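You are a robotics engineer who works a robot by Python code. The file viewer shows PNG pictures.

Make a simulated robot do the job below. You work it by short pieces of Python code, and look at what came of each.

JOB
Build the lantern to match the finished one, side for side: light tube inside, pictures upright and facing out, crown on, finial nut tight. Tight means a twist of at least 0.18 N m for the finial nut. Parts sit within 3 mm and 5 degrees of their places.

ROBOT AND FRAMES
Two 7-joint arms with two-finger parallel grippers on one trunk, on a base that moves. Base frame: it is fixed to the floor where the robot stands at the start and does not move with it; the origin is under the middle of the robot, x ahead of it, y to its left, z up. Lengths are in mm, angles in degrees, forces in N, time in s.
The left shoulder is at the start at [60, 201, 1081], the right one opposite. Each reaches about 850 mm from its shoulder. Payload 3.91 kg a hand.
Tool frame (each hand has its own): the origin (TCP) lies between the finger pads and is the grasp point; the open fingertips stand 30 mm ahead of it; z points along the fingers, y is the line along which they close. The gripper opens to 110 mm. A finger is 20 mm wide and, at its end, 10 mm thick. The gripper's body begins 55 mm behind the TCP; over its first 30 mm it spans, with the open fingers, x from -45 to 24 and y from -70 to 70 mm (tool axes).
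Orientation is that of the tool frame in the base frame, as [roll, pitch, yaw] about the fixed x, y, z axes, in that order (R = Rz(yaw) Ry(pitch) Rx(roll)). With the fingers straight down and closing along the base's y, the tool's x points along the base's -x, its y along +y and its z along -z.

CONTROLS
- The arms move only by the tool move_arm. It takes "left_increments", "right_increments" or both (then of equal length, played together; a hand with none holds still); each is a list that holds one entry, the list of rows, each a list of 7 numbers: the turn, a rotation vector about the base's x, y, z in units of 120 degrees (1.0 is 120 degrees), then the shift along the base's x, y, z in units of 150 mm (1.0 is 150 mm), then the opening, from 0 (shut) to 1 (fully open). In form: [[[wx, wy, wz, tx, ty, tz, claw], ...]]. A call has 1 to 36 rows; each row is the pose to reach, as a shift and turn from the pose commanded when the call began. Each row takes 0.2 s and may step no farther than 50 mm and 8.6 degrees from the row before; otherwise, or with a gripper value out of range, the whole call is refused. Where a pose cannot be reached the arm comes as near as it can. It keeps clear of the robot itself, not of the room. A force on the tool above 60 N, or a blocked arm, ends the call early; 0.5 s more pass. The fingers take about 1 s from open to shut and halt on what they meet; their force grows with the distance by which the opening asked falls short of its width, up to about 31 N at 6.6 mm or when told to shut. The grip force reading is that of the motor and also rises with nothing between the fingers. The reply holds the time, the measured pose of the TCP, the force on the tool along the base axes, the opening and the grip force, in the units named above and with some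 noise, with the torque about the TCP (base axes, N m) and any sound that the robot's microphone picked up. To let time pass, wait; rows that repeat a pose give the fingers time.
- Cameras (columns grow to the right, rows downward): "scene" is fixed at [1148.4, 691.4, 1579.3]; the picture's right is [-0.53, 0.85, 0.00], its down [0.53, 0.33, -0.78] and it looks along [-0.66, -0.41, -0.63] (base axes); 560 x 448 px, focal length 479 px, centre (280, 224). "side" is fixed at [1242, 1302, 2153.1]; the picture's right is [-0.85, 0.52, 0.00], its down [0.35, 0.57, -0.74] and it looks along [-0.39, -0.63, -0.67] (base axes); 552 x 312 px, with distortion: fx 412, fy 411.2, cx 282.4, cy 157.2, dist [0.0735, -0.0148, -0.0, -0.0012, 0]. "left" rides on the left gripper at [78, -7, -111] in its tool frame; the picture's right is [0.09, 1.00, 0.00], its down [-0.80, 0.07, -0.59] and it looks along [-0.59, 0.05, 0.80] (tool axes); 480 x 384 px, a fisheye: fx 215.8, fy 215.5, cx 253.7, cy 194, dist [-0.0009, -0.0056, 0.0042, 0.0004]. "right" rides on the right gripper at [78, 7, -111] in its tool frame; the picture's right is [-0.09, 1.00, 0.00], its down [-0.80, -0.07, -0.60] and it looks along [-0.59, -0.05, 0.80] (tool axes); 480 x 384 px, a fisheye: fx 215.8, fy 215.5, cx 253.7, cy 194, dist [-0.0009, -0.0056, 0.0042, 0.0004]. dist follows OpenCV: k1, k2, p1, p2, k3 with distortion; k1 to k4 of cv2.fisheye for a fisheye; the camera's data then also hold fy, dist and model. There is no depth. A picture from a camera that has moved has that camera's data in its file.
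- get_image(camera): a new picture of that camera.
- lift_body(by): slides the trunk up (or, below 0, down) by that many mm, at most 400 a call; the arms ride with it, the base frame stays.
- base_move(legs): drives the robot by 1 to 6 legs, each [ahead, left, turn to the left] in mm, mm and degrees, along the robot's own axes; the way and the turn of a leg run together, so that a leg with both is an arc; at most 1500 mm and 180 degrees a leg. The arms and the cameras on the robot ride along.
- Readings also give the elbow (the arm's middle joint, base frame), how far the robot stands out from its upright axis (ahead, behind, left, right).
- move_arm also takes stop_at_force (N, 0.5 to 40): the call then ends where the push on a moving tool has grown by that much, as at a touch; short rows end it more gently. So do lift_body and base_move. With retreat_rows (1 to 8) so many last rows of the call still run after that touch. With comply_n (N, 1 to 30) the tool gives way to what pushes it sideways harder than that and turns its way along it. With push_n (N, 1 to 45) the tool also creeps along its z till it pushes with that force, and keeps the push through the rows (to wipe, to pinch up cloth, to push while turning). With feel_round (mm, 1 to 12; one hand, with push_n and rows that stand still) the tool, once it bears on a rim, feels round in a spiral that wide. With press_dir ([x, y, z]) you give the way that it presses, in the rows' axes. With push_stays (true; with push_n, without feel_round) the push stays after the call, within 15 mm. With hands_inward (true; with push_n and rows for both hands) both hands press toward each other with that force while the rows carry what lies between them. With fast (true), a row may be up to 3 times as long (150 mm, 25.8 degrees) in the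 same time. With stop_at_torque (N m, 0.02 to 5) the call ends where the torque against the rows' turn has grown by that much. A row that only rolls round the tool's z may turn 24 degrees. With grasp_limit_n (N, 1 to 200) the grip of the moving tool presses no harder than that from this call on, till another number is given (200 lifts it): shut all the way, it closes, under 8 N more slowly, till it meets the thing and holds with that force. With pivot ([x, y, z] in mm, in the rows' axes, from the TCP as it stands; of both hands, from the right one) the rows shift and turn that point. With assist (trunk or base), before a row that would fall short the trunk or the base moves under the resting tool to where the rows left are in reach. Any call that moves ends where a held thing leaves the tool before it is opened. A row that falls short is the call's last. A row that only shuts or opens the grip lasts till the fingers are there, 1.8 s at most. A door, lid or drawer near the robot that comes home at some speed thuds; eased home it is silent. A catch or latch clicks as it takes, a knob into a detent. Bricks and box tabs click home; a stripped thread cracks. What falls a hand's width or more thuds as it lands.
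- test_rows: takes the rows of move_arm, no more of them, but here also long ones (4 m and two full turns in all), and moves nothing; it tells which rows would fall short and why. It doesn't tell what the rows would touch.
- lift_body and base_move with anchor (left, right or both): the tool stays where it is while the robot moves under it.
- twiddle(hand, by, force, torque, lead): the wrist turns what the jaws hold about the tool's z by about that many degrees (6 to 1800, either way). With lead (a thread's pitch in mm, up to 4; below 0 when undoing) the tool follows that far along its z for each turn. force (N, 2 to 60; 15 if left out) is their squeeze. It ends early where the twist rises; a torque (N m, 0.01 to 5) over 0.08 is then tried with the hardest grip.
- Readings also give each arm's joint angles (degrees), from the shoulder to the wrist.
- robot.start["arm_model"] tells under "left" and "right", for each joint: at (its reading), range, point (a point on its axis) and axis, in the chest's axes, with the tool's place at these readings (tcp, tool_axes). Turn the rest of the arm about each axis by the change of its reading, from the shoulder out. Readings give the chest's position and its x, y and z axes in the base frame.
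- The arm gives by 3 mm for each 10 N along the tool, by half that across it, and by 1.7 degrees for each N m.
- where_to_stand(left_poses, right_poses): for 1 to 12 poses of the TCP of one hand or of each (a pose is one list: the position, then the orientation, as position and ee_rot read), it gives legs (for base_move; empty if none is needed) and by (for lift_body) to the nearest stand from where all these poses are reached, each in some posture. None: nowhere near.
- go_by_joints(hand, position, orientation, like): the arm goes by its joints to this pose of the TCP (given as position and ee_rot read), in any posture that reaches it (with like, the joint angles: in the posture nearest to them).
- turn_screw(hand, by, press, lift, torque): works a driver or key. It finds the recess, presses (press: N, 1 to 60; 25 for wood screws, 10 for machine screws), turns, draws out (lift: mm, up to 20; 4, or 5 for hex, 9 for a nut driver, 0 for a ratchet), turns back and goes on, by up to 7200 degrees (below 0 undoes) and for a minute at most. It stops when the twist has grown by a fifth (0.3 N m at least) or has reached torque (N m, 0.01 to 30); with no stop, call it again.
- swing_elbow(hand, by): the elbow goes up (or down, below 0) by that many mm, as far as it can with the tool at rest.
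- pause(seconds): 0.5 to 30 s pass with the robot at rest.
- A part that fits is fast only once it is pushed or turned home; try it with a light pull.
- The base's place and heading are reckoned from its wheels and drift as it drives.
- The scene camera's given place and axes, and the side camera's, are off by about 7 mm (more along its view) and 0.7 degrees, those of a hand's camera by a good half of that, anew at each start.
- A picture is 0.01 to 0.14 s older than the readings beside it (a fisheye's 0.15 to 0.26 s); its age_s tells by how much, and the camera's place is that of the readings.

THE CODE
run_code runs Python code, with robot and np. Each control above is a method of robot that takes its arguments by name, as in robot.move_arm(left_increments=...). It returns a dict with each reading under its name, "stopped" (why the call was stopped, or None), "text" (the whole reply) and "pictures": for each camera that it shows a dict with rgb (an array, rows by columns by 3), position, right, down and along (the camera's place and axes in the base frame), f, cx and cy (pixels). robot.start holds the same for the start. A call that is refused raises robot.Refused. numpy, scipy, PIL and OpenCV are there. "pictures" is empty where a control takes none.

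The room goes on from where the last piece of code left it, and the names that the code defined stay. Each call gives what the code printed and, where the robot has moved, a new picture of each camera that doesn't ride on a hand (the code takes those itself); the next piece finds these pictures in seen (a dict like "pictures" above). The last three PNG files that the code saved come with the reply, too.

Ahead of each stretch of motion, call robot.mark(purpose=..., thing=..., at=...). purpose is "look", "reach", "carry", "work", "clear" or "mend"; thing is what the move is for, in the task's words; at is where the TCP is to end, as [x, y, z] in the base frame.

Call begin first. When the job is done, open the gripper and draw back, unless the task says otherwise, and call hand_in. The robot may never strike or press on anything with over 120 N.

Request:
begin()

```text
The code runs in /workdir/runs/start0.
time: 0.0
left_position: [350.4, 276.6, 1160.1]
left_ee_rot: [-180.0, -0.1, 180.0]
left_contact_force: [0.5, 0.5, -0.1]
left_ft_torque: [-0.03, 0.0, -0.03]
left_width: 109.9
left_grip_force: 0.0
left_joint angles: [0.7, -3.2, 5.9, 101.4, -19.8, 84.1, 7.6]
left_elbow: [43.5, 317.4, 1395.9]
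right_position: [371.1, -63.9, 1149.1]
right_ee_rot: [-179.9, -0.1, -180.0]
right_contact_force: [0.2, 0.2, -0.1]
right_ft_torque: [0.01, 0.0, -0.02]
right_width: 110.0
right_grip_force: 0.0
right_joint angles: [-38.1, 15.8, -2.9, 95.8, -15.7, 80.7, 39.4]
right_elbow: [132.2, -259.7, 1406.6]
trunk travel left (down, up): [-525.0, 65.0]
robot x, y, heading: [-0.6, 1.1, 0.0]
stands out: [424.0, 287.0, 382.0, 330.0]
chest position: [1.6, -0.6, 1080.1]
chest axes: [[1.0, 0.0, -0.0012], [0.0, 1.0, -0.0005], [0.0012, 0.0005, 1.0]]
at 0 s; pictures: scene, side
```

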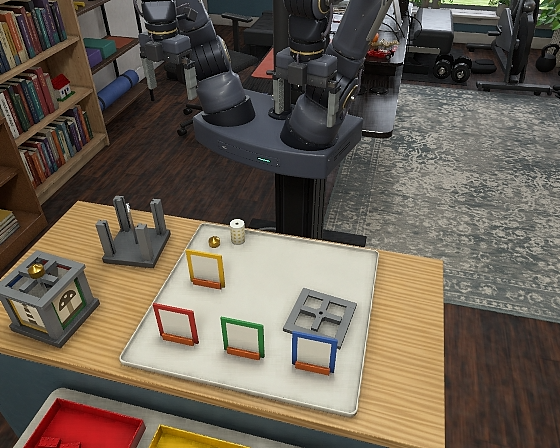

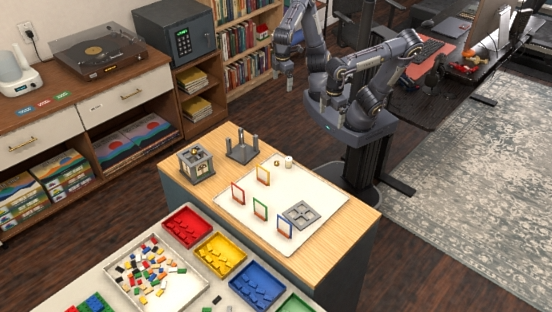

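```python
import numpy as np, cv2, json
from PIL import Image
print(robot.start.keys())
for k,v in robot.start.items():
    if k not in('pictures','text'): print(k, v)
def save(p,name,scale=2,crop=None):
    a=p['rgb'] if isinstance(p,dict) else p
    im=Image.fromarray(np.asarray(a).astype(np.uint8))
    if crop: im=im.crop(crop)
    im=im.resize((int(im.width*scale),int(im.height*scale)),Image.BICUBIC)
    im.save(name)
P={}
for c in ['scene','side','left','right']:
    r=robot.get_image(camera=c)
    P[c]=r['pictures'][c]
    print(c,{k:v for k,v in P[c].items() if k!='rgb'})
save(P['scene'],'s.png',3,(0,170,450,448))
save(P['left'],'l.png',2)
save(P['right'],'r.png',2)
```

```text
dict_keys(['stopped', 'text', 'time', 'left_position', 'left_ee_rot', 'left_contact_force', 'left_ft_torque', 'left_width', 'left_grip_force', 'left_joint angles', 'left_elbow', 'right_position', 'right_ee_rot', 'right_contact_force', 'right_ft_torque', 'right_width', 'right_grip_force', 'right_joint angles', 'right_elbow', 'trunk travel left (down, up)', 'robot x, y, heading', 'stands out', 'chest position', 'chest axes', 'pictures', 'arm_model'])
stopped None
time 0.0
left_position [350.4, 276.6, 1160.1]
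left_ee_rot [-180.0, -0.1, 180.0]
left_contact_force [0.5, 0.5, -0.1]
left_ft_torque [-0.03, 0.0, -0.03]
left_width 109.9
left_grip_force 0.0
left_joint angles [0.7, -3.2, 5.9, 101.4, -19.8, 84.1, 7.6]
left_elbow [43.5, 317.4, 1395.9]
right_position [371.1, -63.9, 1149.1]
right_ee_rot [-179.9, -0.1, -180.0]
right_contact_force [0.2, 0.2, -0.1]
right_ft_torque [0.01, 0.0, -0.02]
right_width 110.0
right_grip_force 0.0
right_joint angles [-38.1, 15.8, -2.9, 95.8, -15.7, 80.7, 39.4]
right_elbow [132.2, -259.7, 1406.6]
trunk travel left (down, up) [-525.0, 65.0]
robot x, y, heading [-0.6, 1.1, 0.0]
stands out [424.0, 287.0, 382.0, 330.0]
chest position [1.6, -0.6, 1080.1]
chest axes [[1.0, 0.0, -0.0012], [0.0, 1.0, -0.0005], [0.0012, 0.0005, 1.0]]
arm_model {'left': {'at': [0.74, -3.19, 5.93, 101.35, -19.75, 84.07, 7.63], 'range': [[-129.0, 129.0], [-84.0, 118.0], [-147.0, 147.0], [2.0, 152.0], [-164.0, 164.0], [-115.0, 115.0], [-172.0, 172.0]], 'point': [[58.9, 145.8, -150.8], [58.8, 200.9, 0.4], [53.0, 235.5, 95.5], [39.6, 316.3, 317.5], [138.0, 303.1, 307.3], [347.2, 275.1, 285.6], [347.3, 275.1, 215.6]], 'axis': [[-0.0011, 0.3425, 0.9395], [-0.0125, 0.9394, -0.3425], [0.0567, -0.3413, -0.9383], [0.0906, 0.9376, -0.3356], [-0.986, 0.1319, 0.1023], [0.1327, 0.9912, 0.0006], [-0.0012, -0.0005, 1.0]], 'slides': [False, False, False, False, False, False, False], 'tcp': [347.5, 275.2, 80.6], 'tool_axes': [[-1.0, -0.0001, -0.0012], [-0.0001, 1.0, 0.0005], [0.0012, 0.0005, -1.0]]}, 'right': {'at': [-38.06, 15.77, -2.94, 95.78, -15.7, 80.67, 39.38], 'range': [[-129.0, 129.0], [-84.0, 118.0], [-147.0, 147.0], [2.0, 152.0], [-164.0, 164.0], [-115.0, 115.0], [-172.0, 172.0]], 'point': [[58.9, -146.6, -151.0], [58.8, -201.9, 0.2], [80.3, -219.4, 97.7], [130.7, -260.4, 325.2], [206.9,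 -197.9, 309.2], [368.8, -65.1, 275.0], [368.9, -65.1, 205.0]], 'axis': [[0.0011, 0.3433, -0.9392], [-0.6167, 0.7395, 0.2696], [0.2129, -0.1731, 0.9616], [-0.5771, 0.7719, 0.2667], [0.7631, 0.626, -0.1609], [-0.6343, 0.7731, -0.0004], [0.0013, 0.0005, -1.0]], 'slides': [False, False, False, False, False, False, False], 'tcp': [369.0, -65.0, 70.0], 'tool_axes': [[-1.0, 0.0002, -0.0013], [0.0002, 1.0, 0.0005], [0.0013, 0.0005, -1.0]]}}
scene {'position': array([1148.4,  691.4, 1579.3]), 'right': array([-0.5307,  0.8475,  0.    ]), 'down': array([ 0.5306,  0.3323, -0.7797]), 'along': array([-0.6609, -0.4138, -0.6261]), 'f': 479.0, 'cx': 280.0, 'cy': 224.0, 'age_s': 0.141}
side {'position': array([1242. , 1302. , 2153.1]), 'right': array([-0.8519,  0.5237,  0.    ]), 'down': array([ 0.3532,  0.5747, -0.7382]), 'along': array([-0.3866, -0.6289, -0.6745]), 'f': 412.0, 'cx': 282.4, 'cy': 157.2, 'fy': 411.2, 'dist': array([ 0.0735, -0.0148, -0.    , -0.0012,  0.    ]), 'model': 'radial', 'age_s': 0.137}
left {'position': array([ 271.8,  267.8, 1271.2]), 'right': array([-8.800e-02,  9.961e-01, -3.000e-04]), 'down': array([0.8013, 0.071 , 0.5941]), 'along': array([ 0.5919,  0.052 , -0.8044]), 'f': 215.8, 'cx': 253.7, 'cy': 194.0, 'fy': 215.5, 'dist': array([-0.0009, -0.0056,  0.0042,  0.0004]), 'model': 'fisheye', 'age_s': 0.23}
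right {'position': array([ 295.7,  -57.6, 1260.9]), 'right': array([0.0878, 0.9961, 0.0012]), 'down': array([ 0.8024, -0.0715,  0.5926]), 'along': array([ 0.5903, -0.051 , -0.8055]), 'f': 215.8, 'cx': 253.7, 'cy': 194.0, 'fy': 215.5, 'dist': array([-0.0009, -0.0056,  0.0042,  0.0004]), 'model': 'fisheye', 'age_s': 0.196}
at 0 s; pictures: s.png, l.png, r.png
```

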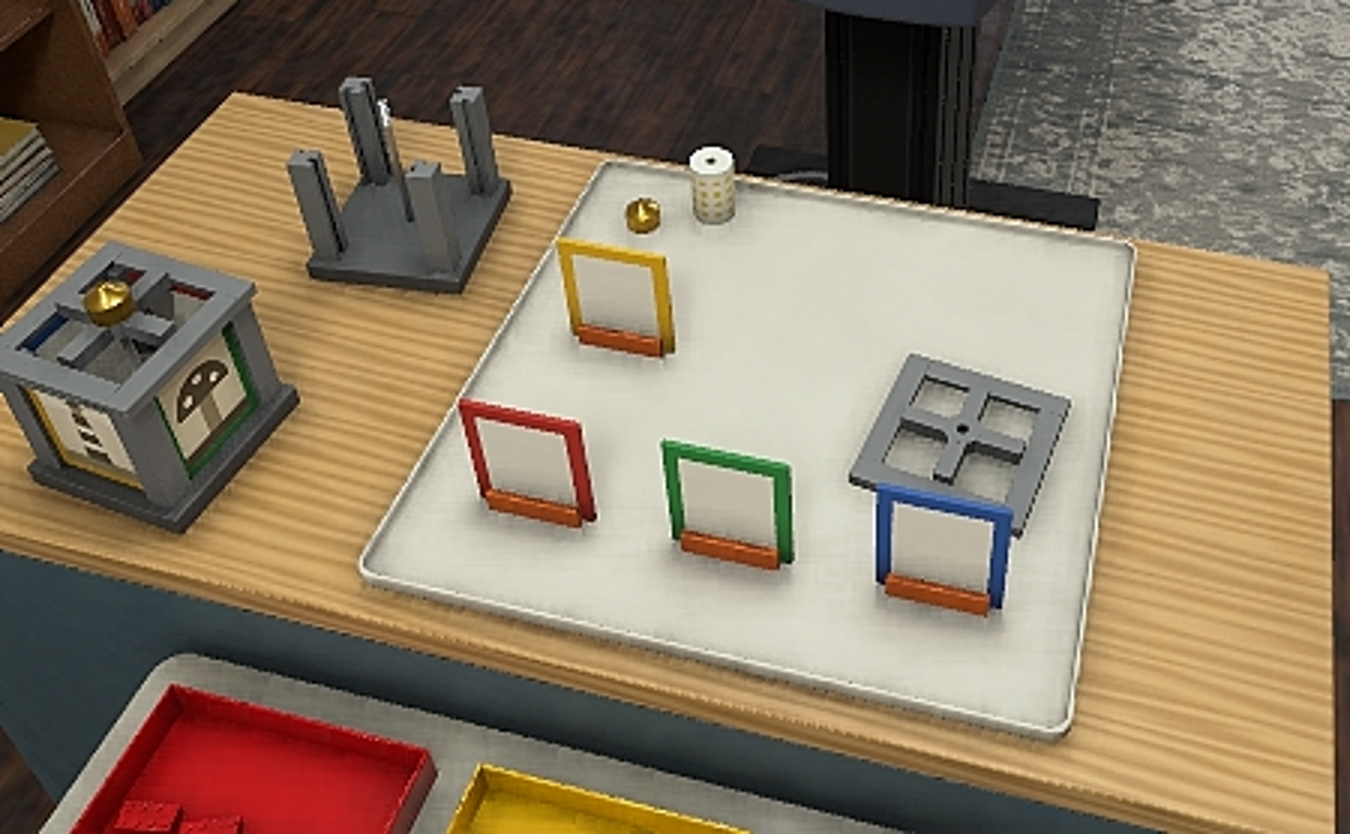

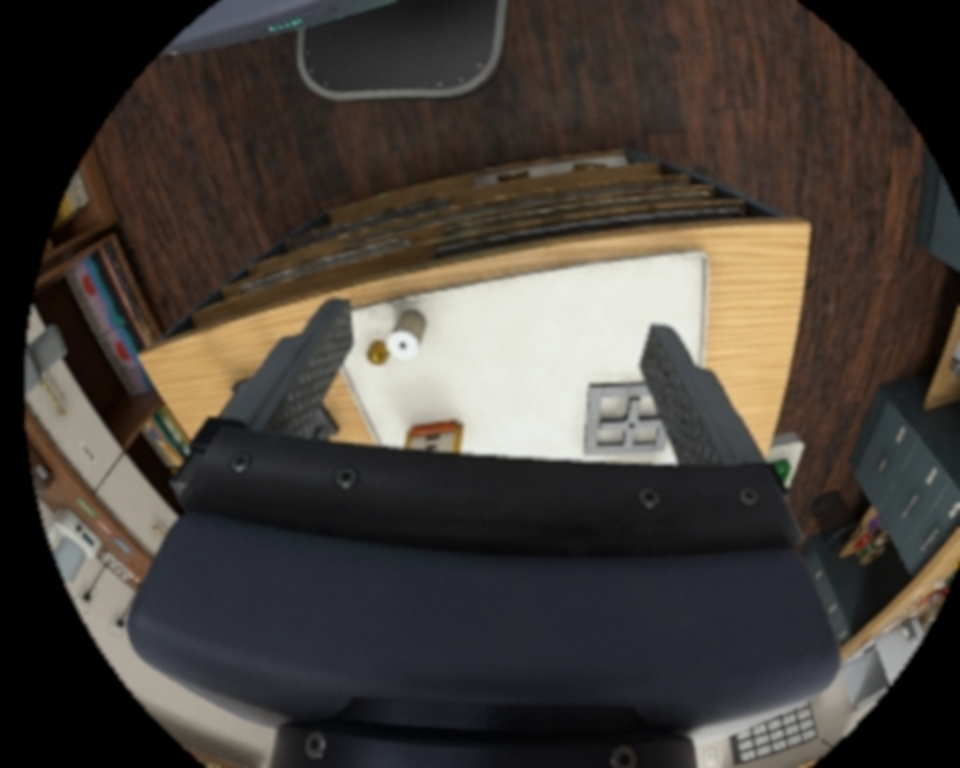

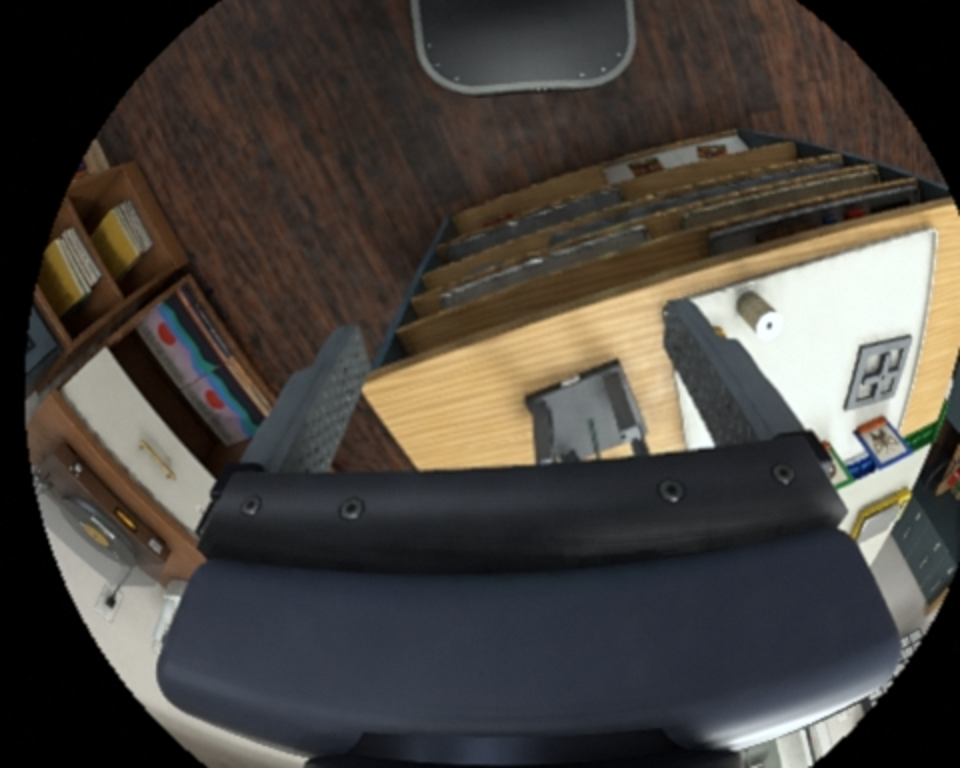

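```python
def getimg(c,n=1):
    ps=[robot.get_image(camera=c)['pictures'][c] for i in range(n)]
    p=dict(ps[0]); p['rgb']=np.mean([q['rgb'].astype(float) for q in ps],0).round().astype(np.uint8)
    return p
for c in ['scene','side','left','right']: P[c]=getimg(c,6)
save(P['scene'],'s.png',7,(0,185,180,355))
save(P['side'],'l.png',7,(160,115,350,265))
save(P['right'],'r.png',4,(230,90,480,290))
```

```text
at 0 s; pictures: s.png, l.png, r.png
```

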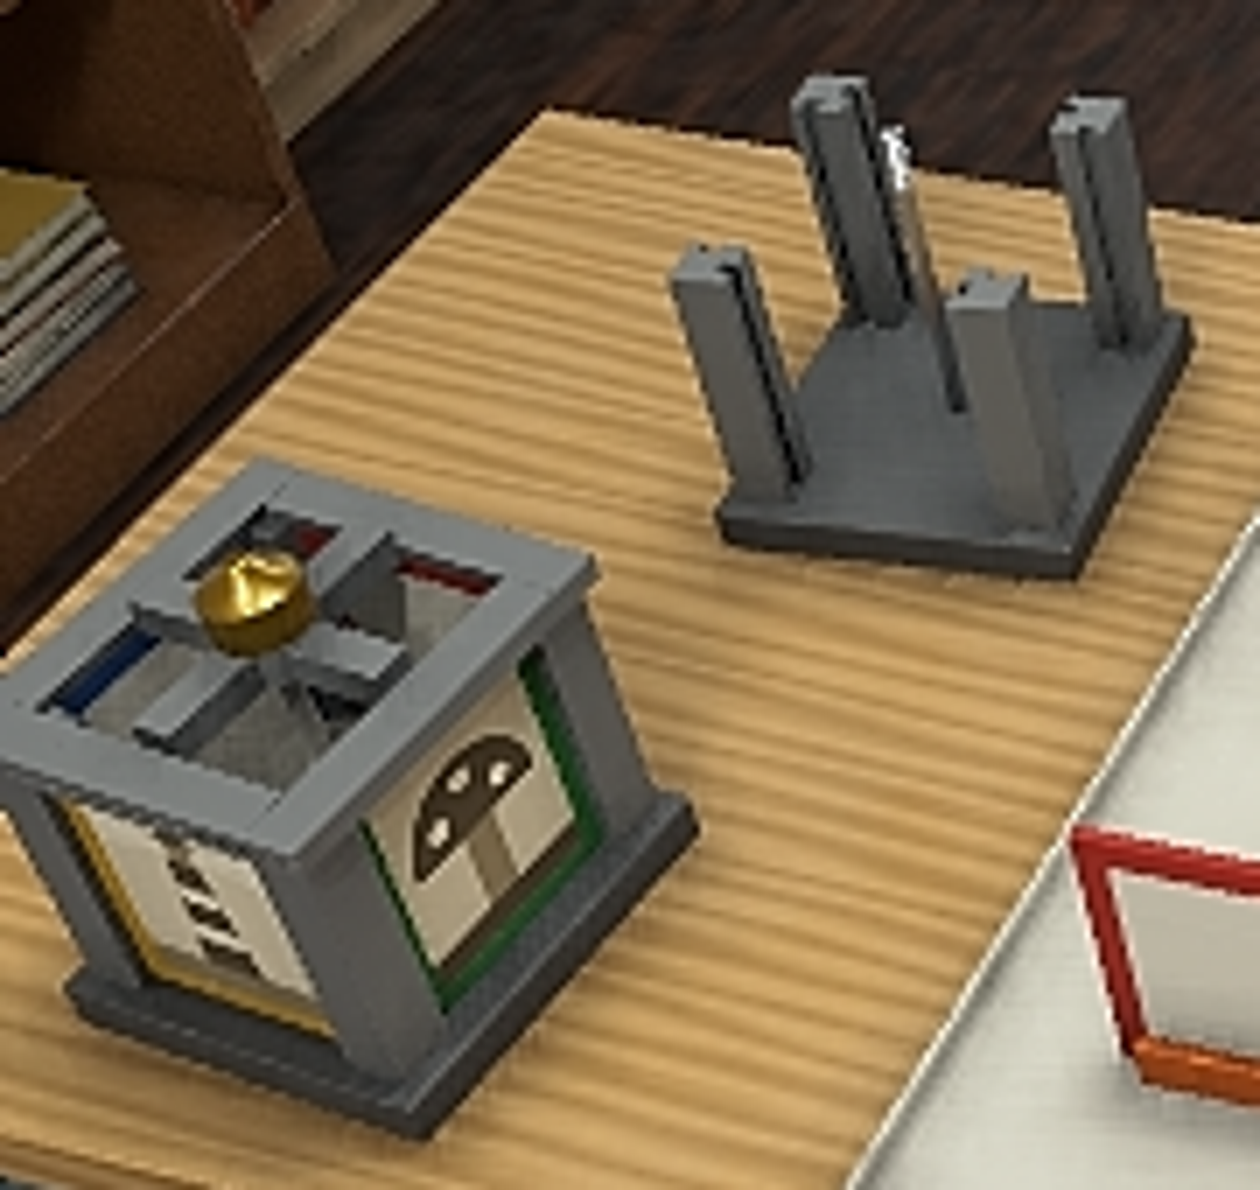

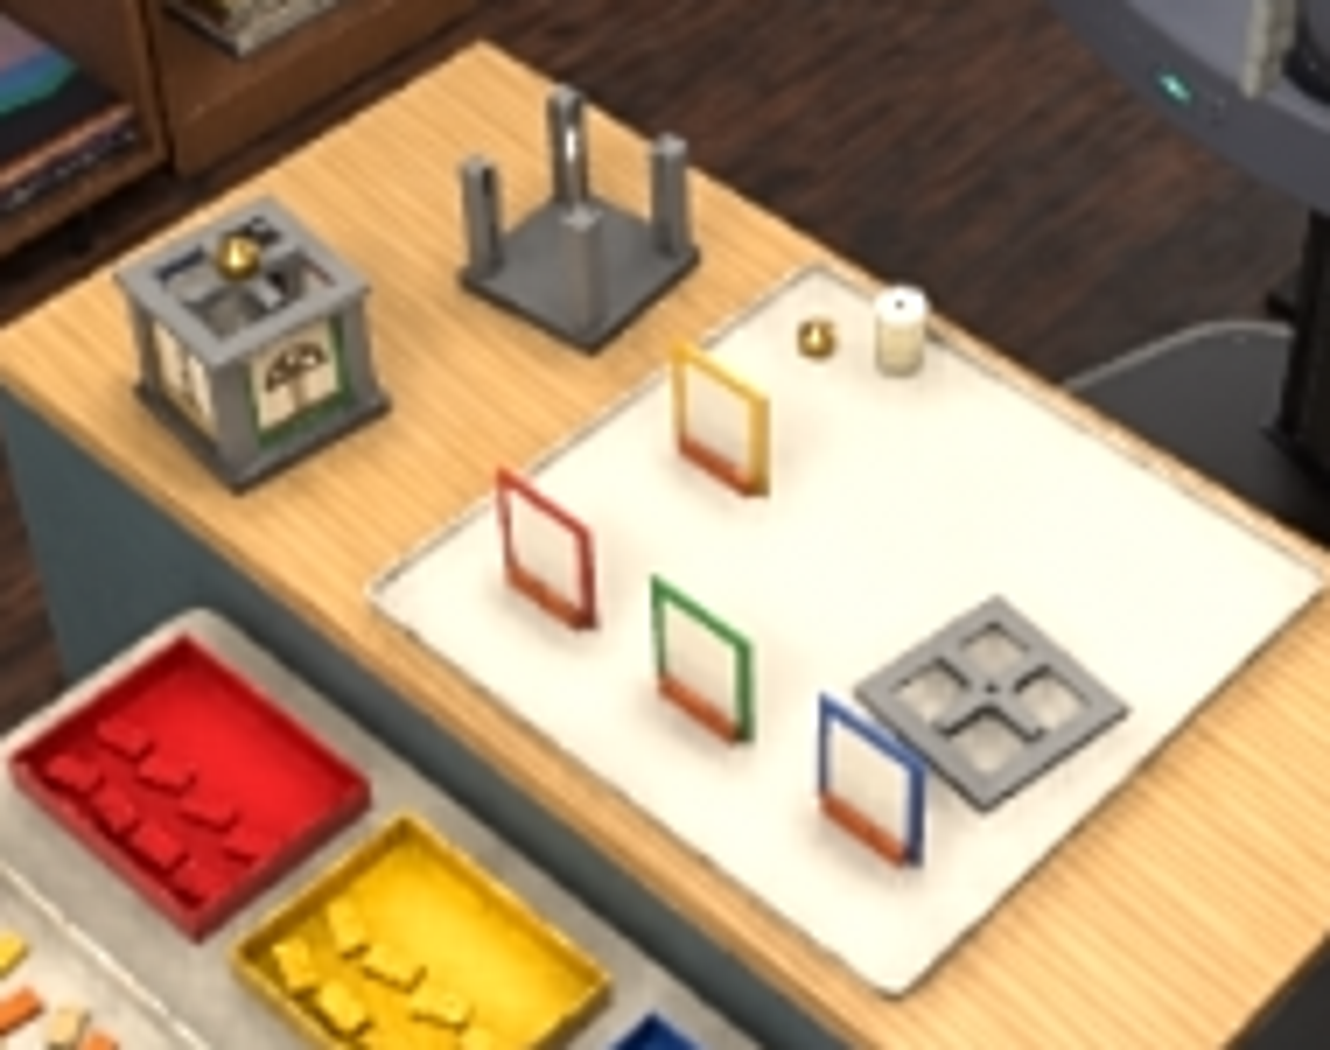

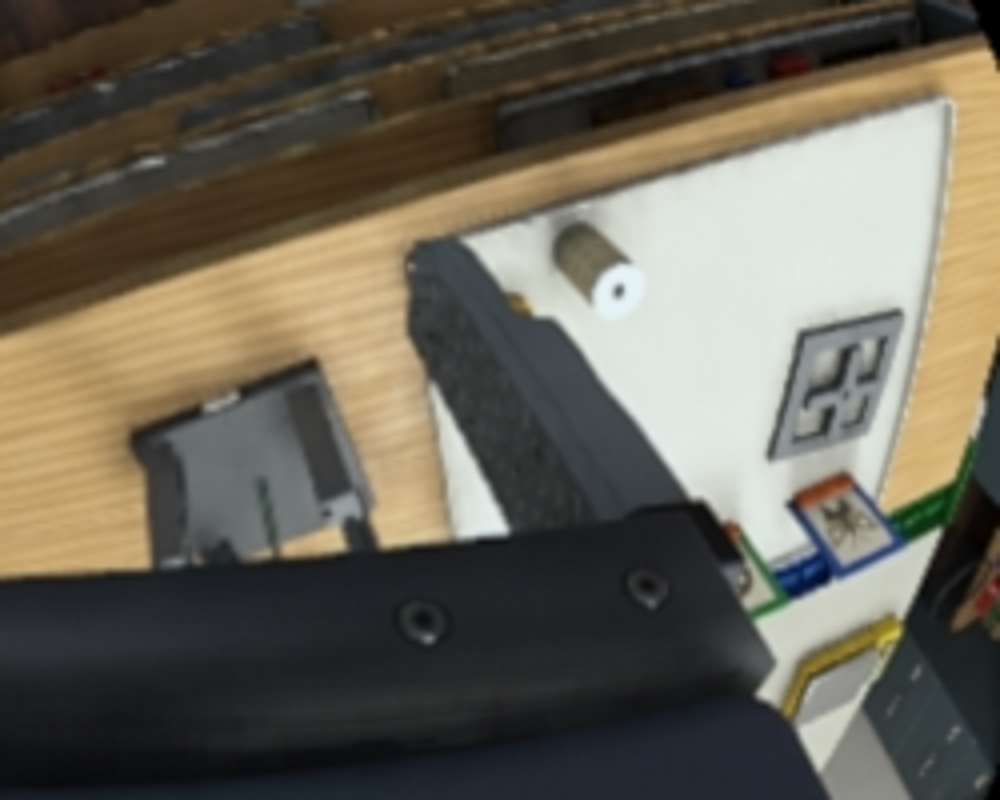

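```python
from scipy.spatial.transform import Rotation as Rot
from scipy.optimize import least_squares
def camR(p): return np.array([p['right'],p['down'],p['along']],float)
def camK(p): return np.array([[p['f'],0,p['cx']],[0,p.get('fy',p['f']),p['cy']],[0,0,1.]])
def proj(p,X):
    X=np.atleast_2d(np.asarray(X,float))
    c=(X-np.asarray(p['position']))@camR(p).T
    m=p.get('model')
    fx=p['f'];fy=p.get('fy',fx)
    if m=='fisheye':
        r=np.hypot(c[:,0],c[:,1]); th=np.arctan2(r,c[:,2]); k=p['dist']
        td=th*(1+k[0]*th**2+k[1]*th**4+k[2]*th**6+k[3]*th**8)
        x=td*c[:,0]/np.maximum(r,1e-9); y=td*c[:,1]/np.maximum(r,1e-9)
    else:
        x=c[:,0]/c[:,2]; y=c[:,1]/c[:,2]
        if m=='radial':
            k1,k2,p1,p2,k3=p['dist']; r2=x*x+y*y; s=1+k1*r2+k2*r2**2+k3*r2**3
            x,y=x*s+2*p1*x*y+p2*(r2+2*x*x), y*s+p1*(r2+2*y*y)+2*p2*x*y
    return np.c_[fx*x+p['cx'],fy*y+p['cy']]
def ray(p,uv):
    uv=np.atleast_2d(np.asarray(uv,float))
    m=p.get('model'); fx=p['f'];fy=p.get('fy',fx)
    x=(uv[:,0]-p['cx'])/fx; y=(uv[:,1]-p['cy'])/fy
    if m=='fisheye':
        td=np.hypot(x,y); th=td.copy(); k=p['dist']
        for i in range(20): th=td/(1+k[0]*th**2+k[1]*th**4+k[2]*th**6+k[3]*th**8)
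        d=np.c_[np.sin(th)*x/np.maximum(td,1e-9),np.sin(th)*y/np.maximum(td,1e-9),np.cos(th)]
    else:
        if m=='radial':
            u=cv2.undistortPoints(uv.reshape(-1,1,2),camK(p),np.asarray(p['dist'],float)).reshape(-1,2); x,y=u[:,0],u[:,1]
        d=np.c_[x,y,np.ones_like(x)]
    d=d@camR(p); d/=np.linalg.norm(d,axis=1,keepdims=True)
    return d
def onz(p,uv,z):
    d=ray(p,uv); o=np.asarray(p['position']); t=(z-o[2])/d[:,2]
    return o+d*t[:,None]
def tri(obs):
    A=np.zeros((3,3));b=np.zeros(3)
    for p,uv in obs:
        d=ray(p,uv)[0]; M=np.eye(3)-np.outer(d,d); A+=M; b+=M@np.asarray(p['position'])
    X=np.linalg.solve(A,b)
    return X,[np.round(proj(p,X)[0]-np.asarray(uv),1) for p,uv in obs]
def px(u,v,scale,crop): # from enlarged picture to pixel coords (pixel centres at integers)
    return (crop[0]+u/scale-0.5, crop[1]+v/scale-0.5)
np.set_printoptions(precision=1,suppress=True)
S=P['scene'];D=P['side'];L=P['left'];R_=P['right']
s3=lambda u,v:px(u,v,3,(0,170)); s7=lambda u,v:px(u,v,7,(0,185)); d7=lambda u,v:px(u,v,7,(160,115)); r4=lambda u,v:px(u,v,4,(230,90)); l2=lambda u,v:px(u,v,2,(0,0)); r2=l2
pts={
'tube top':[(S,s3(711,160)),(D,d7(900,304)),(R_,r4(618,291)),(L,l2(403,345))],
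'crown hole':[(S,s3(962,428)),(D,d7(991,688)),(R_,r4(845,395)),(L,l2(632,425))],
'nut':[(S,s3(643,213)),(D,d7(816,338)),(L,l2(378,352))],
'table corner NR':[(S,s7(548,110)),(D,d7(482,38)),(R_,r2(363,378)),(L,l2(139,354))],
'tray NL':[(S,s3(1135,241)),(R_,r4(950,100)),(L,l2(706,254))],
'blue top -y':[(S,s3(878,486)),(D,d7(824,694)),(R_,r4(838,578))],
'blue top +y':[(S,s3(1012,509)),(D,d7(926,768)),(R_,r4(905,543))],
'base NL top':[(S,s7(1188,315)),(D,d7(699,252)),(R_,r4(320,369))],
'base FL top':[(S,s7(1078,545)),(D,d7(590,338))],
'base FR top':[(S,s7(718,512)),(D,d7(459,274))],
'post NL':[(S,s7(1090,112)),(D,d7(670,143)),(R_,r4(342,510))],
'post FL':[(S,s7(990,292)),(D,d7(582,217))],
'post FR':[(S,s7(712,265)),(D,d7(479,165))],
'post NR':[(S,s7(830,92)),(D,d7(565,95))],
'rod bottom':[(S,s7(960,410)),(R_,r4(262,480))],
'yellow -y':[(S,s3(558,239)),(D,d7(673,343))],
'yellow +y':[(S,s3(666,256)),(D,d7(768,400))],
'red -y':[(S,s3(460,400)),(D,d7(500,470))],
'red +y':[(S,s3(581,421)),(D,d7(592,537))],
'green -y':[(S,s3(663,441)),(D,d7(654,576))],
'green +y':[(S,s3(791,464)),(D,d7(751,646))],
}
for k,o in pts.items(): print(k,*tri(o))
```

```text
tube top [499.2 178.  917.6] [array([2.4, 1.6]), array([4.3, 0.1]), array([-5.8,  3.7]), array([-2.8,  4.6])]
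crown hole [605.1 444.  885.9] [array([1.9, 2.8]), array([ 4.8, -1. ]), array([-3.2,  2.3]), array([-2.4,  2.5])]
nut [539.6 131.8 869.3] [array([-1. ,  3.3]), array([3.2, 0.4]), array([-4.4,  3.7])]
table corner NR [ 576.8 -279.2  848.6] [array([1.1, 2.1]), array([3.4, 2.3]), array([-6.7,  4.3]), array([-0.3,  2.8])]
tray NL [374.1 465.4 887.5] [array([ 3.4, -1.1]), array([-0.6,  0.7]), array([-2.7,  0.2])]
blue top -y [723.6 449.2 959.2] [array([0.4, 3.1]), array([ 3.8, -0.9]), array([-2.9,  3.1])]
blue top +y [700.9 517.7 959.2] [array([0.4, 4.2]), array([ 4.4, -1.6]), array([-3. ,  3.1])]
base NL top [567.7  30.8 881.1] [array([0.6, 1.8]), array([3.4, 0.3]), array([-4.7,  6.2])]
base FL top [718.8 141.6 963.9] [array([-0.6, -1.4]), array([0.1, 0.6])]
base FR top [758.7  45.1 960. ] [array([-1. , -1.5]), array([0.2, 0.7])]
post NL [584.8  24.4 973.6] [array([0.7, 0.9]), array([2.9, 1. ]), array([-5.1,  6.4])]
post FL [ 698.3  101.6 1020.3] [array([-1.2, -1.7]), array([0.3, 0.8])]
post FR [ 728.5   26.1 1019. ] [array([-1.9, -2.1]), array([0.5, 1.1])]
post NR [ 647.1  -18.6 1009.8] [array([-1.8, -1.9]), array([0.6, 1. ])]
rod bottom [634.8   5.1 880.9] [array([3.8, 0.8]), array([-2.4,  2.4])]
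yellow -y [ 699.2  212.5 1011.6] [array([0.2, 0.3]), array([-0. , -0.2])]
yellow +y [ 669.5  269.6 1000.3] [array([0.5, 1.2]), array([-0. , -0.6])]
red -y [ 836.1  269.9 1032.3] [array([0.3, 1.1]), array([ 0. , -0.5])]
red +y [ 809.4  325.1 1019.4] [array([0.7, 3.2]), array([ 0.1, -1.3])]
green -y [ 792.6  363.  1012.5] [array([0.4, 2.5]), array([ 0.2, -1. ])]
green +y [ 767.9  424.3 1005.1] [array([0.6, 4.1]), array([ 0.4, -1.7])]
at 0 s; pictures: none, as the robot has not moved
```

```python
def toolR(e): return Rot.from_euler('xyz',e,degrees=True).as_matrix()
def overlay(p,name,scale,crop,pts=(),lines=(),col=(255,0,255),grid=False):
    im=Image.fromarray(p['rgb']).crop(crop); im=im.resize((int(im.width*scale),int(im.height*scale)),Image.BICUBIC)
    a=np.array(im)
    T=lambda uv:(np.asarray(uv)+0.5-np.array(crop[:2]))*scale
    for X in pts:
        u=T(proj(p,X)[0]); cv2.circle(a,(int(u[0]*16),int(u[1]*16)),40,col,1,cv2.LINE_AA,4)
    for A,B in lines:
        Xs=np.linspace(A,B,12); u=T(proj(p,Xs))
        cv2.polylines(a,[(u*16).astype(np.int32)],False,col,1,cv2.LINE_AA,4)
    if name: Image.fromarray(a).save(name)
    return a
def boxlines(c,h,Rm=np.eye(3)):
    c=np.asarray(c,float); V={}
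    for i in(-1,1):
        for j in(-1,1):
            for k in(-1,1): V[i,j,k]=c+Rm@(np.array([i,j,k])*h)
    return [(V[a],V[b]) for a in V for b in V if a<b and sum(x!=y for x,y in zip(a,b))==1]
st=robot.start
ln=[]
for h in('left','right'):
    Rm=toolR(st[h+'_ee_rot']); t=np.array(st[h+'_position'])
    for s in(-1,1): ln+=boxlines(t+Rm@np.array([0,s*60,15]),np.array([10,5,15]),Rm)
overlay(S,'s.png',5,(120,30,370,150),lines=ln)
overlay(D,'l.png',9,(260,40,370,130),lines=ln)
overlay(R_,'r.png',4,(100,130,420,270),lines=ln)
```

```text
at 0 s; pictures: s.png, l.png, r.png
```

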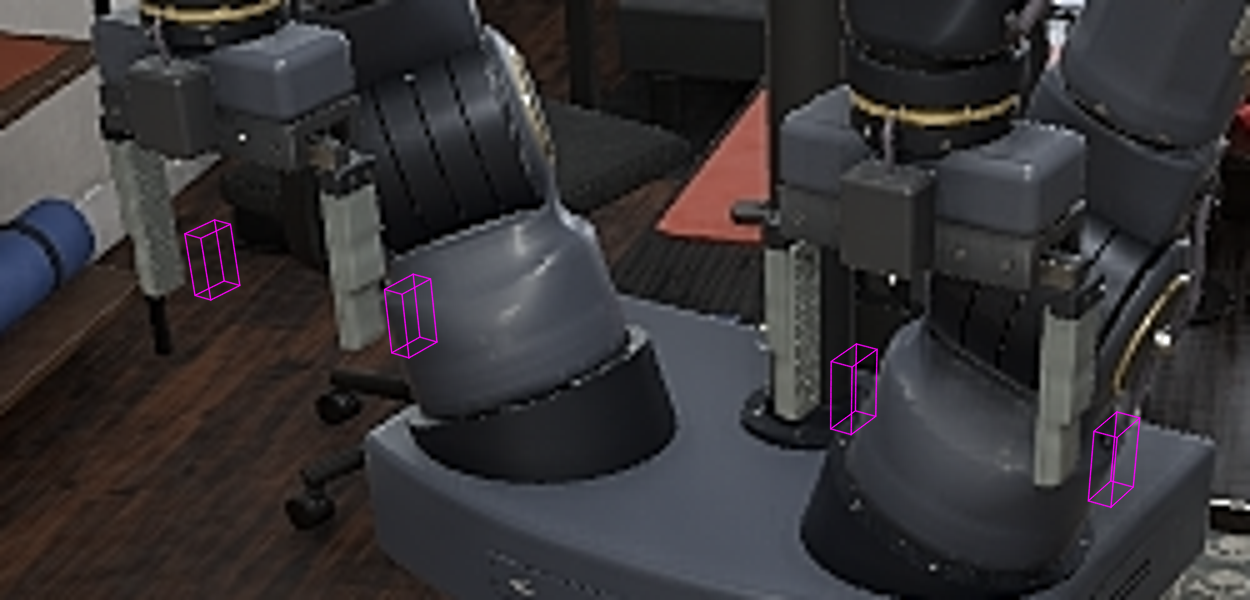

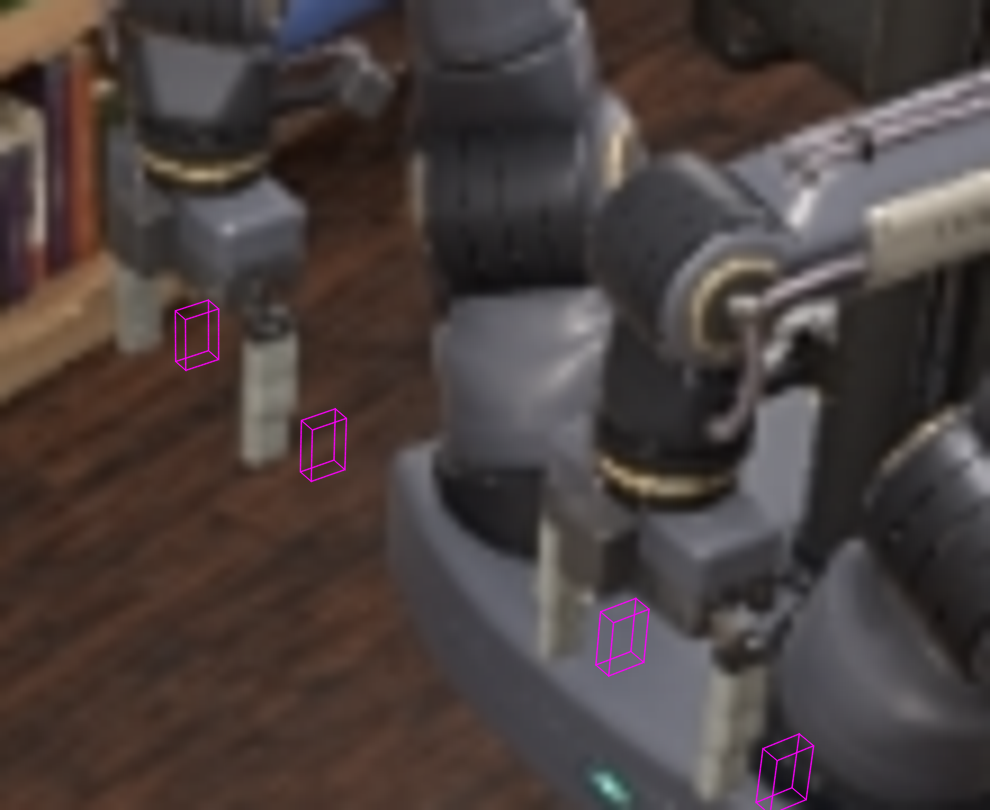

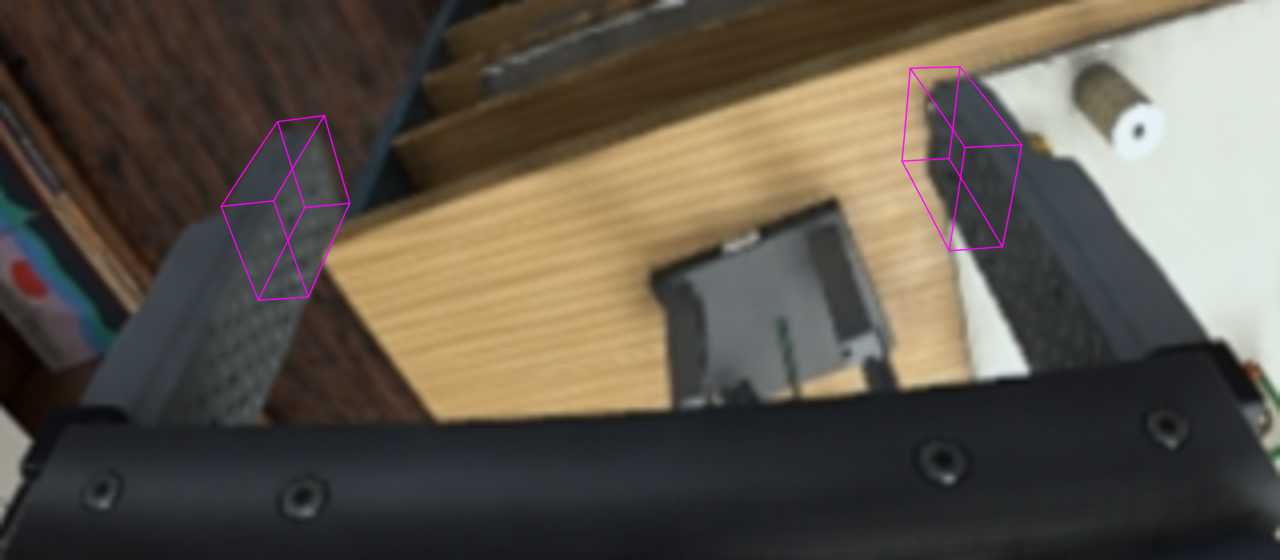

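```python
for c in P: P[c]['name']=c
COR={c:np.zeros(6) for c in P}   # rotvec (deg) and shift (mm) in camera axes
def cc(p,cor=None):
    cor=COR if cor is None else cor
    k=cor[p['name']]; Rm=camR(p)
    R2=Rot.from_rotvec(np.radians(k[:3])).as_matrix().T@Rm
    q=dict(p); q['right'],q['down'],q['along']=R2; q['position']=np.asarray(p['position'])+Rm.T@k[3:]
    return q
known=[]
def tp(h,v,r=st): return np.array(r[h+'_position'])+toolR(r[h+'_ee_rot'])@np.array(v,float)
s5=lambda u,v:px(u,v,5,(120,30)); d9=lambda u,v:px(u,v,9,(260,40))
known+=[(S,tp('right',[-10,65,30]),s5(353,351)),(S,tp('right',[-10,-55,30]),s5(154,298)),(S,tp('left',[-10,-55,30]),s5(795,422)),(S,tp('left',[-10,65,30]),s5(1057,488)),
 (D,tp('right',[-10,65,30]),d9(253,468)),(D,tp('right',[-10,-55,30]),d9(129,354)),(D,tp('left',[-10,-55,30]),d9(551,661)),(D,tp('left',[-10,65,30]),d9(708,800))]
def BA(pts,known,sig=0.7,verbose=True,extra=None):
    names=list(pts); X0=np.array([tri([(cc(p),uv) for p,uv in pts[k]])[0] for k in names])
    cs=list(COR)
    def f(x):
        cor={c:x[6*i:6*i+6] for i,c in enumerate(cs)}; X=x[24:].reshape(-1,3); r=[]
        cache={}
        def g(p):
            if id(p) not in cache: cache[id(p)]=cc(p,cor)
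            return cache[id(p)]
        for k,Xk in zip(names,X):
            for p,uv in pts[k]: r+=list((proj(g(p),Xk)[0]-uv)/sig)
        for p,Xk,uv in known: r+=list((proj(g(p),Xk)[0]-uv)/sig)
        for c in cs:
            s=np.array([.7,.7,.7,7,7,12]) if c in('scene','side') else np.array([.4,.4,.4,3,3,4])
            r+=list(cor[c]/s)
        if extra: r+=list(extra(dict(zip(names,X))))
        return np.array(r)
    sol=least_squares(f,np.r_[np.concatenate([COR[c] for c in cs]),X0.ravel()],loss='soft_l1')
    for i,c in enumerate(cs): COR[c]=sol.x[6*i:6*i+6]
    X=dict(zip(names,sol.x[24:].reshape(-1,3)))
    if verbose:
        for c in cs: print(c,np.round(COR[c],2).tolist())
        for k in names: print(k,X[k],[np.round(proj(cc(p),X[k])[0]-uv,1).tolist() for p,uv in pts[k]])
        print([np.round(proj(cc(p),Xk)[0]-uv,1).tolist() for p,Xk,uv in known])
    return X
def ex(X):
    r=[]
    zs=np.array([X[k][2] for k in X if k[-2:] in('+y','-y')]); r+=list((zs-zs.mean())/0.5)
    zs=np.array([X[k][2] for k in X if k.startswith('post')]); r+=list((zs-zs.mean())/0.5)
    zs=np.array([X[k][2] for k in X if k.startswith('base') or k=='rod bottom']); r+=list((zs-zs.mean())/0.5)
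    return r
X=BA(pts,known,extra=ex)
```

```text
scene [-0.25, 0.91, 1.15, 2.11, 2.47, -7.42]
side [-0.23, 0.91, -0.25, 1.76, -1.67, 10.87]
left [0.02, 0.13, -0.16, 2.28, -0.04, 0.4]
right [0.09, -0.4, -0.06, 0.0, -0.58, -0.38]
tube top [490.7 187.7 914.3] [[-0.1, -0.3], [0.2, 0.0], [-0.5, -0.2], [0.4, 0.3]]
crown hole [600.  453.6 880.3] [[0.2, -0.1], [0.1, 0.2], [-0.2, 0.2], [-0.1, -0.0]]
nut [527.6 147.5 871.3] [[-0.1, 0.1], [0.3, -0.1], [0.1, 0.0]]
table corner NR [ 562.8 -260.4  855.3] [[0.7, 0.4], [0.3, 0.5], [-0.7, 1.2], [-0.2, -0.1]]
tray NL [374.5 480.4 874.6] [[-0.1, 0.2], [0.4, 0.2], [-0.1, -0.3]]
blue top -y [716.1 457.4 951.9] [[0.1, -0.2], [-0.6, 0.2], [0.0, -0.0]]
blue top +y [693.6 527.1 951.9] [[0.0, 0.0], [0.2, -0.1], [-0.2, 0.1]]
base NL top [553.1  38.9 877. ] [[-0.2, -0.1], [0.1, -0.5], [0.3, 0.0]]
base FL top [654.7  82.9 877.1] [[-0.3, -0.1], [0.7, 0.6]]
base FR top [699.6 -22.1 877.1] [[0.1, 0.1], [-0.2, -0.3]]
post NL [570.6  32.  968.7] [[-0.4, -0.2], [-0.5, 0.2], [0.3, -0.5]]
post FL [651.6  68.1 968.7] [[0.0, -0.2], [-0.1, 0.3]]
post FR [683.5 -11.  968.7] [[0.1, -0.1], [-0.3, 0.2]]
post NR [603.3 -44.8 968.7] [[-0.0, -0.1], [-0.0, 0.2]]
rod bottom [627.3   8.2 877.1] [[-0.3, 0.2], [0.1, -0.5]]
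yellow -y [647.8 177.8 951.9] [[-0.0, 0.2], [0.2, -0.3]]
yellow +y [625.1 248.6 951.9] [[0.1, 0.1], [-0.2, -0.4]]
red -y [785.2 218.  951.9] [[0.1, 0.1], [-0.1, -0.4]]
red +y [762.5 288.8 951.9] [[0.1, 0.3], [0.1, -1.0]]
green -y [750.3 337.4 951.9] [[-0.0, -0.0], [-0.0, 0.1]]
green +y [728.1 408.4 951.9] [[-0.1, 0.2], [0.4, -0.2]]
[[0.3, 0.1], [0.2, -0.2], [0.3, -0.3], [-0.4, 0.1], [-0.2, -0.2], [-0.3, -0.1], [-0.2, 0.3], [0.3, 0.5]]
at 0 s; pictures: none, as the robot has not moved
```

```python
Sc,Dc,Lc,Rc=[cc(P[c]) for c in('scene','side','left','right')]
for k,o in {'crown NL':[(Sc,s7(596,558)),(Dc,d7(371,289))],'crown FL':[(Sc,s7(295,857)),(Dc,d7(222,362))],'crown NR':[(Sc,s7(258,458)),(Dc,d7(266,197))],
 'b NL':[(Sc,s7(692,797)),(Dc,d7(388,400))],'b FL':[(Sc,s7(415,1108)),(Dc,d7(237,479))],'b FR':[(Sc,s7(66,985)),(Dc,d7(133,388))],
 'nut tip':[(Sc,s7(250,575)),(Dc,d7(238,250))],'rodtop':[(Sc,s7(892,130)),(Dc,d7(571,118))],
 'robot base front':[(Lc,l2(400,97)),(Rc,r2(600,75))]}.items(): print(k,*tri(o))
for z in(100,200,300): print(z,onz(Lc,[l2(400,98),l2(330,97),l2(480,85)],z),onz(Rc,[r2(500,94)],z))
print(onz(Sc,[px(263,159,1,(0,0))],900),tri([(Sc,(263,159)),(Dc,d7(1175,87)),(Lc,l2(285,24))]))
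def ee(yaw): # fingers down, turned by yaw from the start
    return [180,0,((180+yaw+180)%360)-180]
poses=[[491,188,925]+ee(0),[627,8,1060]+ee(24),[774,253,962]+ee(-72),[774,253,1080]+ee(-72),[739,373,962]+ee(108),[705,492,962]+ee(-72),[705,492,1060]+ee(-72),[636,213,962]+ee(108),[600,454,900]+ee(18),[627,8,960]+ee(-66),[528,147,895]+ee(0)]
print(robot.where_to_stand(left_poses=poses)['text'])
```

```text
crown NL [791.2  63.9 974.3] [array([0.4, 0.4]), array([-0.1, -0.2])]
crown FL [878.   29.9 925.9] [array([-0.3, -0.6]), array([0.1, 0.3])]
crown NR [812.1 -41.7 978.2] [array([0.4, 0.2]), array([-0.1, -0.2])]
b NL [791.4  68.4 884.8] [array([0.3, 0.5]), array([-0. , -0.3])]
b FL [894.4  71.3 869.1] [array([-0.1, -0.8]), array([-0.1,  0.3])]
b FR [918.6 -32.  876.3] [array([0.5, 0.5]), array([-0.1, -0.3])]
nut tip [852.4  16.  996.6] [array([0.3, 0.1]), array([-0.1, -0.1])]
rodtop [618.5  -2.8 982.3] [array([-1.2, -1.3]), array([0.3, 0.7])]
robot base front [238.2  90.4 530.7] [array([-0.2, -2.4]), array([0.5, 2.4])]
100 [[ 234.7  -12.1  100. ]
 [ 221.1 -207.2  100. ]
 [ 195.   191.4  100. ]] [[231.5 -78.5 100. ]]
200 [[ 237.9   12.   200. ]
 [ 225.5 -166.4  200. ]
 [ 201.5  198.1  200. ]] [[236.9 -76.7 200. ]]
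300 [[ 241.1   36.1  300. ]
 [ 229.8 -125.7  300. ]
 [ 208.1  204.8  300. ]] [[242.4 -74.9 300. ]]
[[211.6  79.7 900. ]] (array([174.5,  57.4, 871.4]), [array([0.2, 0.2]), array([ 0.1, -0.1]), array([-0.2,  0.2])])
legs: [[150.0, 75.0, 0.0], [0.0, 0.0, -15.0]]
by: 0.0
at 0 s; pictures: scene, side
```

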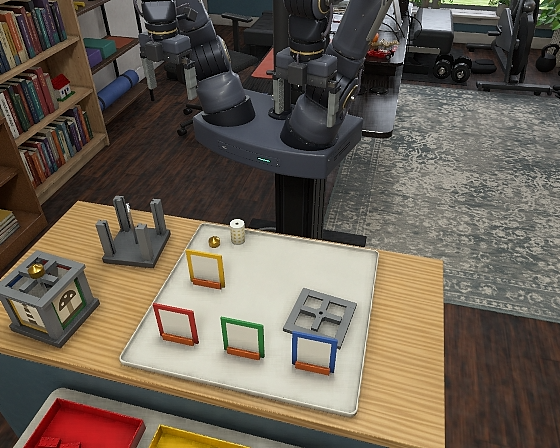

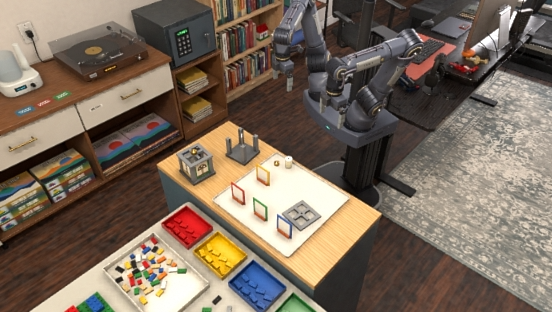

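```python
R0=toolR([180,0,180])
def Rz(a): return Rot.from_euler('z',a,degrees=True).as_matrix()
def poseR(yaw,tilt=(0,0,0)): return Rot.from_rotvec(np.radians(tilt)).as_matrix()@Rz(yaw)@R0
# commanded state: x,y,z,yaw,tilt(3),opening mm
CMD={h:np.r_[st[h+'_position'],0,0,0,0,110.] for h in('left','right')}
def W(pos,yaw,op,tilt=(0,0,0)): return np.r_[np.asarray(pos,float),yaw,np.asarray(tilt,float),op]
def dense(start,wps,rad=40):
    V=[np.array(start,float)]+[np.array(w,float) for w in wps]
    rads=rad if hasattr(rad,'__len__') else [rad]*len(V)
    out=[V[0]]
    for i in range(1,len(V)-1):
        a,b,c=V[i-1],V[i],V[i+1]
        la=max(np.linalg.norm(b[:3]-a[:3]),1e-6); lc=max(np.linalg.norm(c[:3]-b[:3]),1e-6)
        r=rads[i-1]
        p0=b+(a-b)*min(r/la,0.5 if i>1 else 0.9); p2=b+(c-b)*min(r/lc,0.5 if i<len(V)-2 else 0.9)
        out+=list(np.linspace(out[-1],p0,30)[1:])
        for t in np.linspace(0,1,30)[1:]: out.append((1-t)**2*p0+2*t*(1-t)*b+t*t*p2)
    out+=list(np.linspace(out[-1],V[-1],30)[1:])
    return np.array(out)
def plan(start,wps,v=38,w=7.6,rad=40,n=None,ease=True):
    Q=dense(start,wps,rad); d=np.diff(Q,axis=0)
    cost=np.maximum.reduce([np.linalg.norm(d[:,:3],axis=1)/v,np.linalg.norm(np.c_[d[:,4:6],d[:,6]+d[:,3]],axis=1)/w,np.abs(d[:,7])/25,np.full(len(d),1e-6)])
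    s=np.r_[0,np.cumsum(cost)]
    if n is None: n=int(np.ceil(s[-1]+(1.6 if ease and s[-1]>1.5 else 0)))
    n=max(n,1)
    wt=np.ones(n)
    if ease and n>=4: wt[0]=0.5; wt[-1]=0.3; wt[-2]=0.65
    t=np.cumsum(wt)/wt.sum()*s[-1]
    return np.array([np.interp(t,s,Q[:,j]) for j in range(8)]).T
def torows(start,Q):
    Rs=poseR(start[3],start[4:7]); rows=[]; prev=np.zeros(3)
    for q in Q:
        rv=Rot.from_matrix(poseR(q[3],q[4:7])@Rs.T).as_rotvec(); a=np.linalg.norm(rv)
        if a>1e-6:
            alt=rv*(a-2*np.pi)/a
            if np.linalg.norm(alt-prev)<np.linalg.norm(rv-prev): rv=alt
        prev=rv
        rows.append([float(x) for x in np.r_[np.degrees(rv)/120,(q[:3]-start[:3])/150,np.clip(q[7]/110,0,1)]])
    return rows
def test(h,wps,start=None):
    s=CMD[h]; Q=[]; a=s
    for w_ in wps:
        k=int(abs(w_[3]-a[3])//100)+1
        Q+=list(np.linspace(a,w_,k+1)[1:]); a=w_
    return robot.test_rows(**{h+'_increments':[torows(s,Q)]})['text']
for z in(0,50,100):
    q=onz(Lc,[l2(625,151),l2(335,214)],z); print(z,q,q[:,0]*.9527+q[:,1]*.304)
print(tri([(Lc,l2(489,75)),(Rc,r2(627,66))]),tri([(Lc,l2(308,85)),(Rc,r2(428,76))]))
dx=np.array([-150,0,0])
lan=np.array([627,8,0])
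def Z(p,z): return np.array([p[0],p[1],z],float)
for name,pos,y0,y1 in[('red',(774,253),-72,-66),('green',(739,373),108,24),('blue',(705,492),-72,24),('yellow',(636,213),108,-66),('yellow',(636,213),-72,114)]:
    print(name,test('left',[W(Z(pos,1080)+dx,y0,30),W(Z(pos,960)+dx,y0,30),W(Z(pos,1070)+dx,y0,30),W(Z(lan,1070)+dx,y1,30),W(Z(lan,965)+dx,y1,30)]))
```

```text
0 [[ 330.1  610.7    0. ]
 [ 586.5 -237.7    0. ]] [500.1 486.5]
50 [[ 327.8  597.3   50. ]
 [ 574.1 -217.7   50. ]] [493.9 480.8]
100 [[ 325.5  583.9  100. ]
 [ 561.8 -197.8  100. ]] [487.6 475.1]
(array([176.9, 217.4, 216. ]), [array([-0. ,  0.1]), array([ 0. , -0.1])]) (array([ 176.6, -237.1,  182.6]), [array([-0.3, -1.7]), array([0.6, 1.8])])
red every row is in reach
green every row is in reach
blue every row is in reach
yellow every row is in reach
yellow every row is in reach
at 0 s; pictures: scene, side
```

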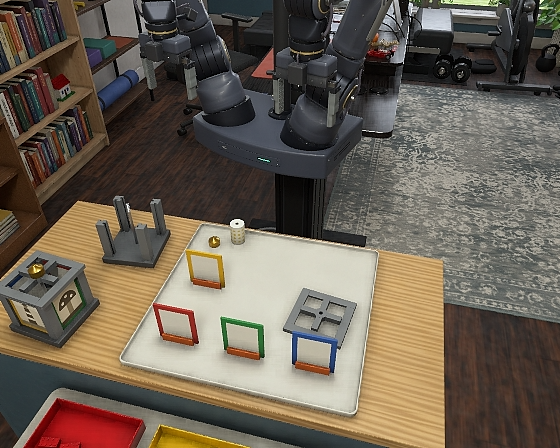

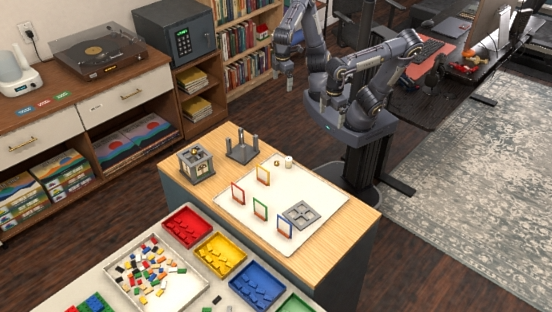

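```python
robot.mark(purpose="reach",thing="light tube",at=[491,188,922])
r=robot.base_move(legs=[[150,0,0]])
print(r['text'])
LAST=r
def shot(c,n=4):
    p=getimg(c,n); p['name']=c; return p
L1=shot('left');R1=shot('right');S1=shot('scene');D1=shot('side')
save(L1,'l.png',4,(90,60,420,250)); save(R1,'r.png',4,(150,60,480,260))
```

```text
time: 1.7
left_position: [493.6, 278.4, 1159.6]
left_ee_rot: [-179.9, -0.2, 180.0]
left_contact_force: [0.6, 0.7, -1.1]
left_ft_torque: [0.05, 0.02, 0.0]
left_width: 109.9
left_grip_force: 0.1
left_joint angles: [0.8, -3.1, 5.9, 101.3, -19.7, 84.1, 7.6]
left_elbow: [185.1, 317.7, 1398.8]
right_position: [515.3, -63.3, 1149.5]
right_ee_rot: [-179.8, -0.2, -180.0]
right_contact_force: [0.2, 0.2, 0.5]
right_ft_torque: [0.02, 0.02, 0.0]
right_width: 110.0
right_grip_force: 0.0
right_joint angles: [-38.0, 15.8, -2.9, 95.7, -15.7, 80.7, 39.4]
right_elbow: [274.4, -260.1, 1402.3]
trunk travel left (down, up): [-525.0, 65.0]
robot x, y, heading: [141.2, -1.3, -0.0]
stands out: [426.0, 287.0, 382.0, 329.0]
chest position: [144.9, 1.3, 1080.1]
chest axes: [[1.0, 0.0001, -0.0018], [-0.0001, 1.0, -0.0005], [0.0018, 0.0005, 1.0]]
at 2 s; pictures: scene, side, l.png, r.png
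```

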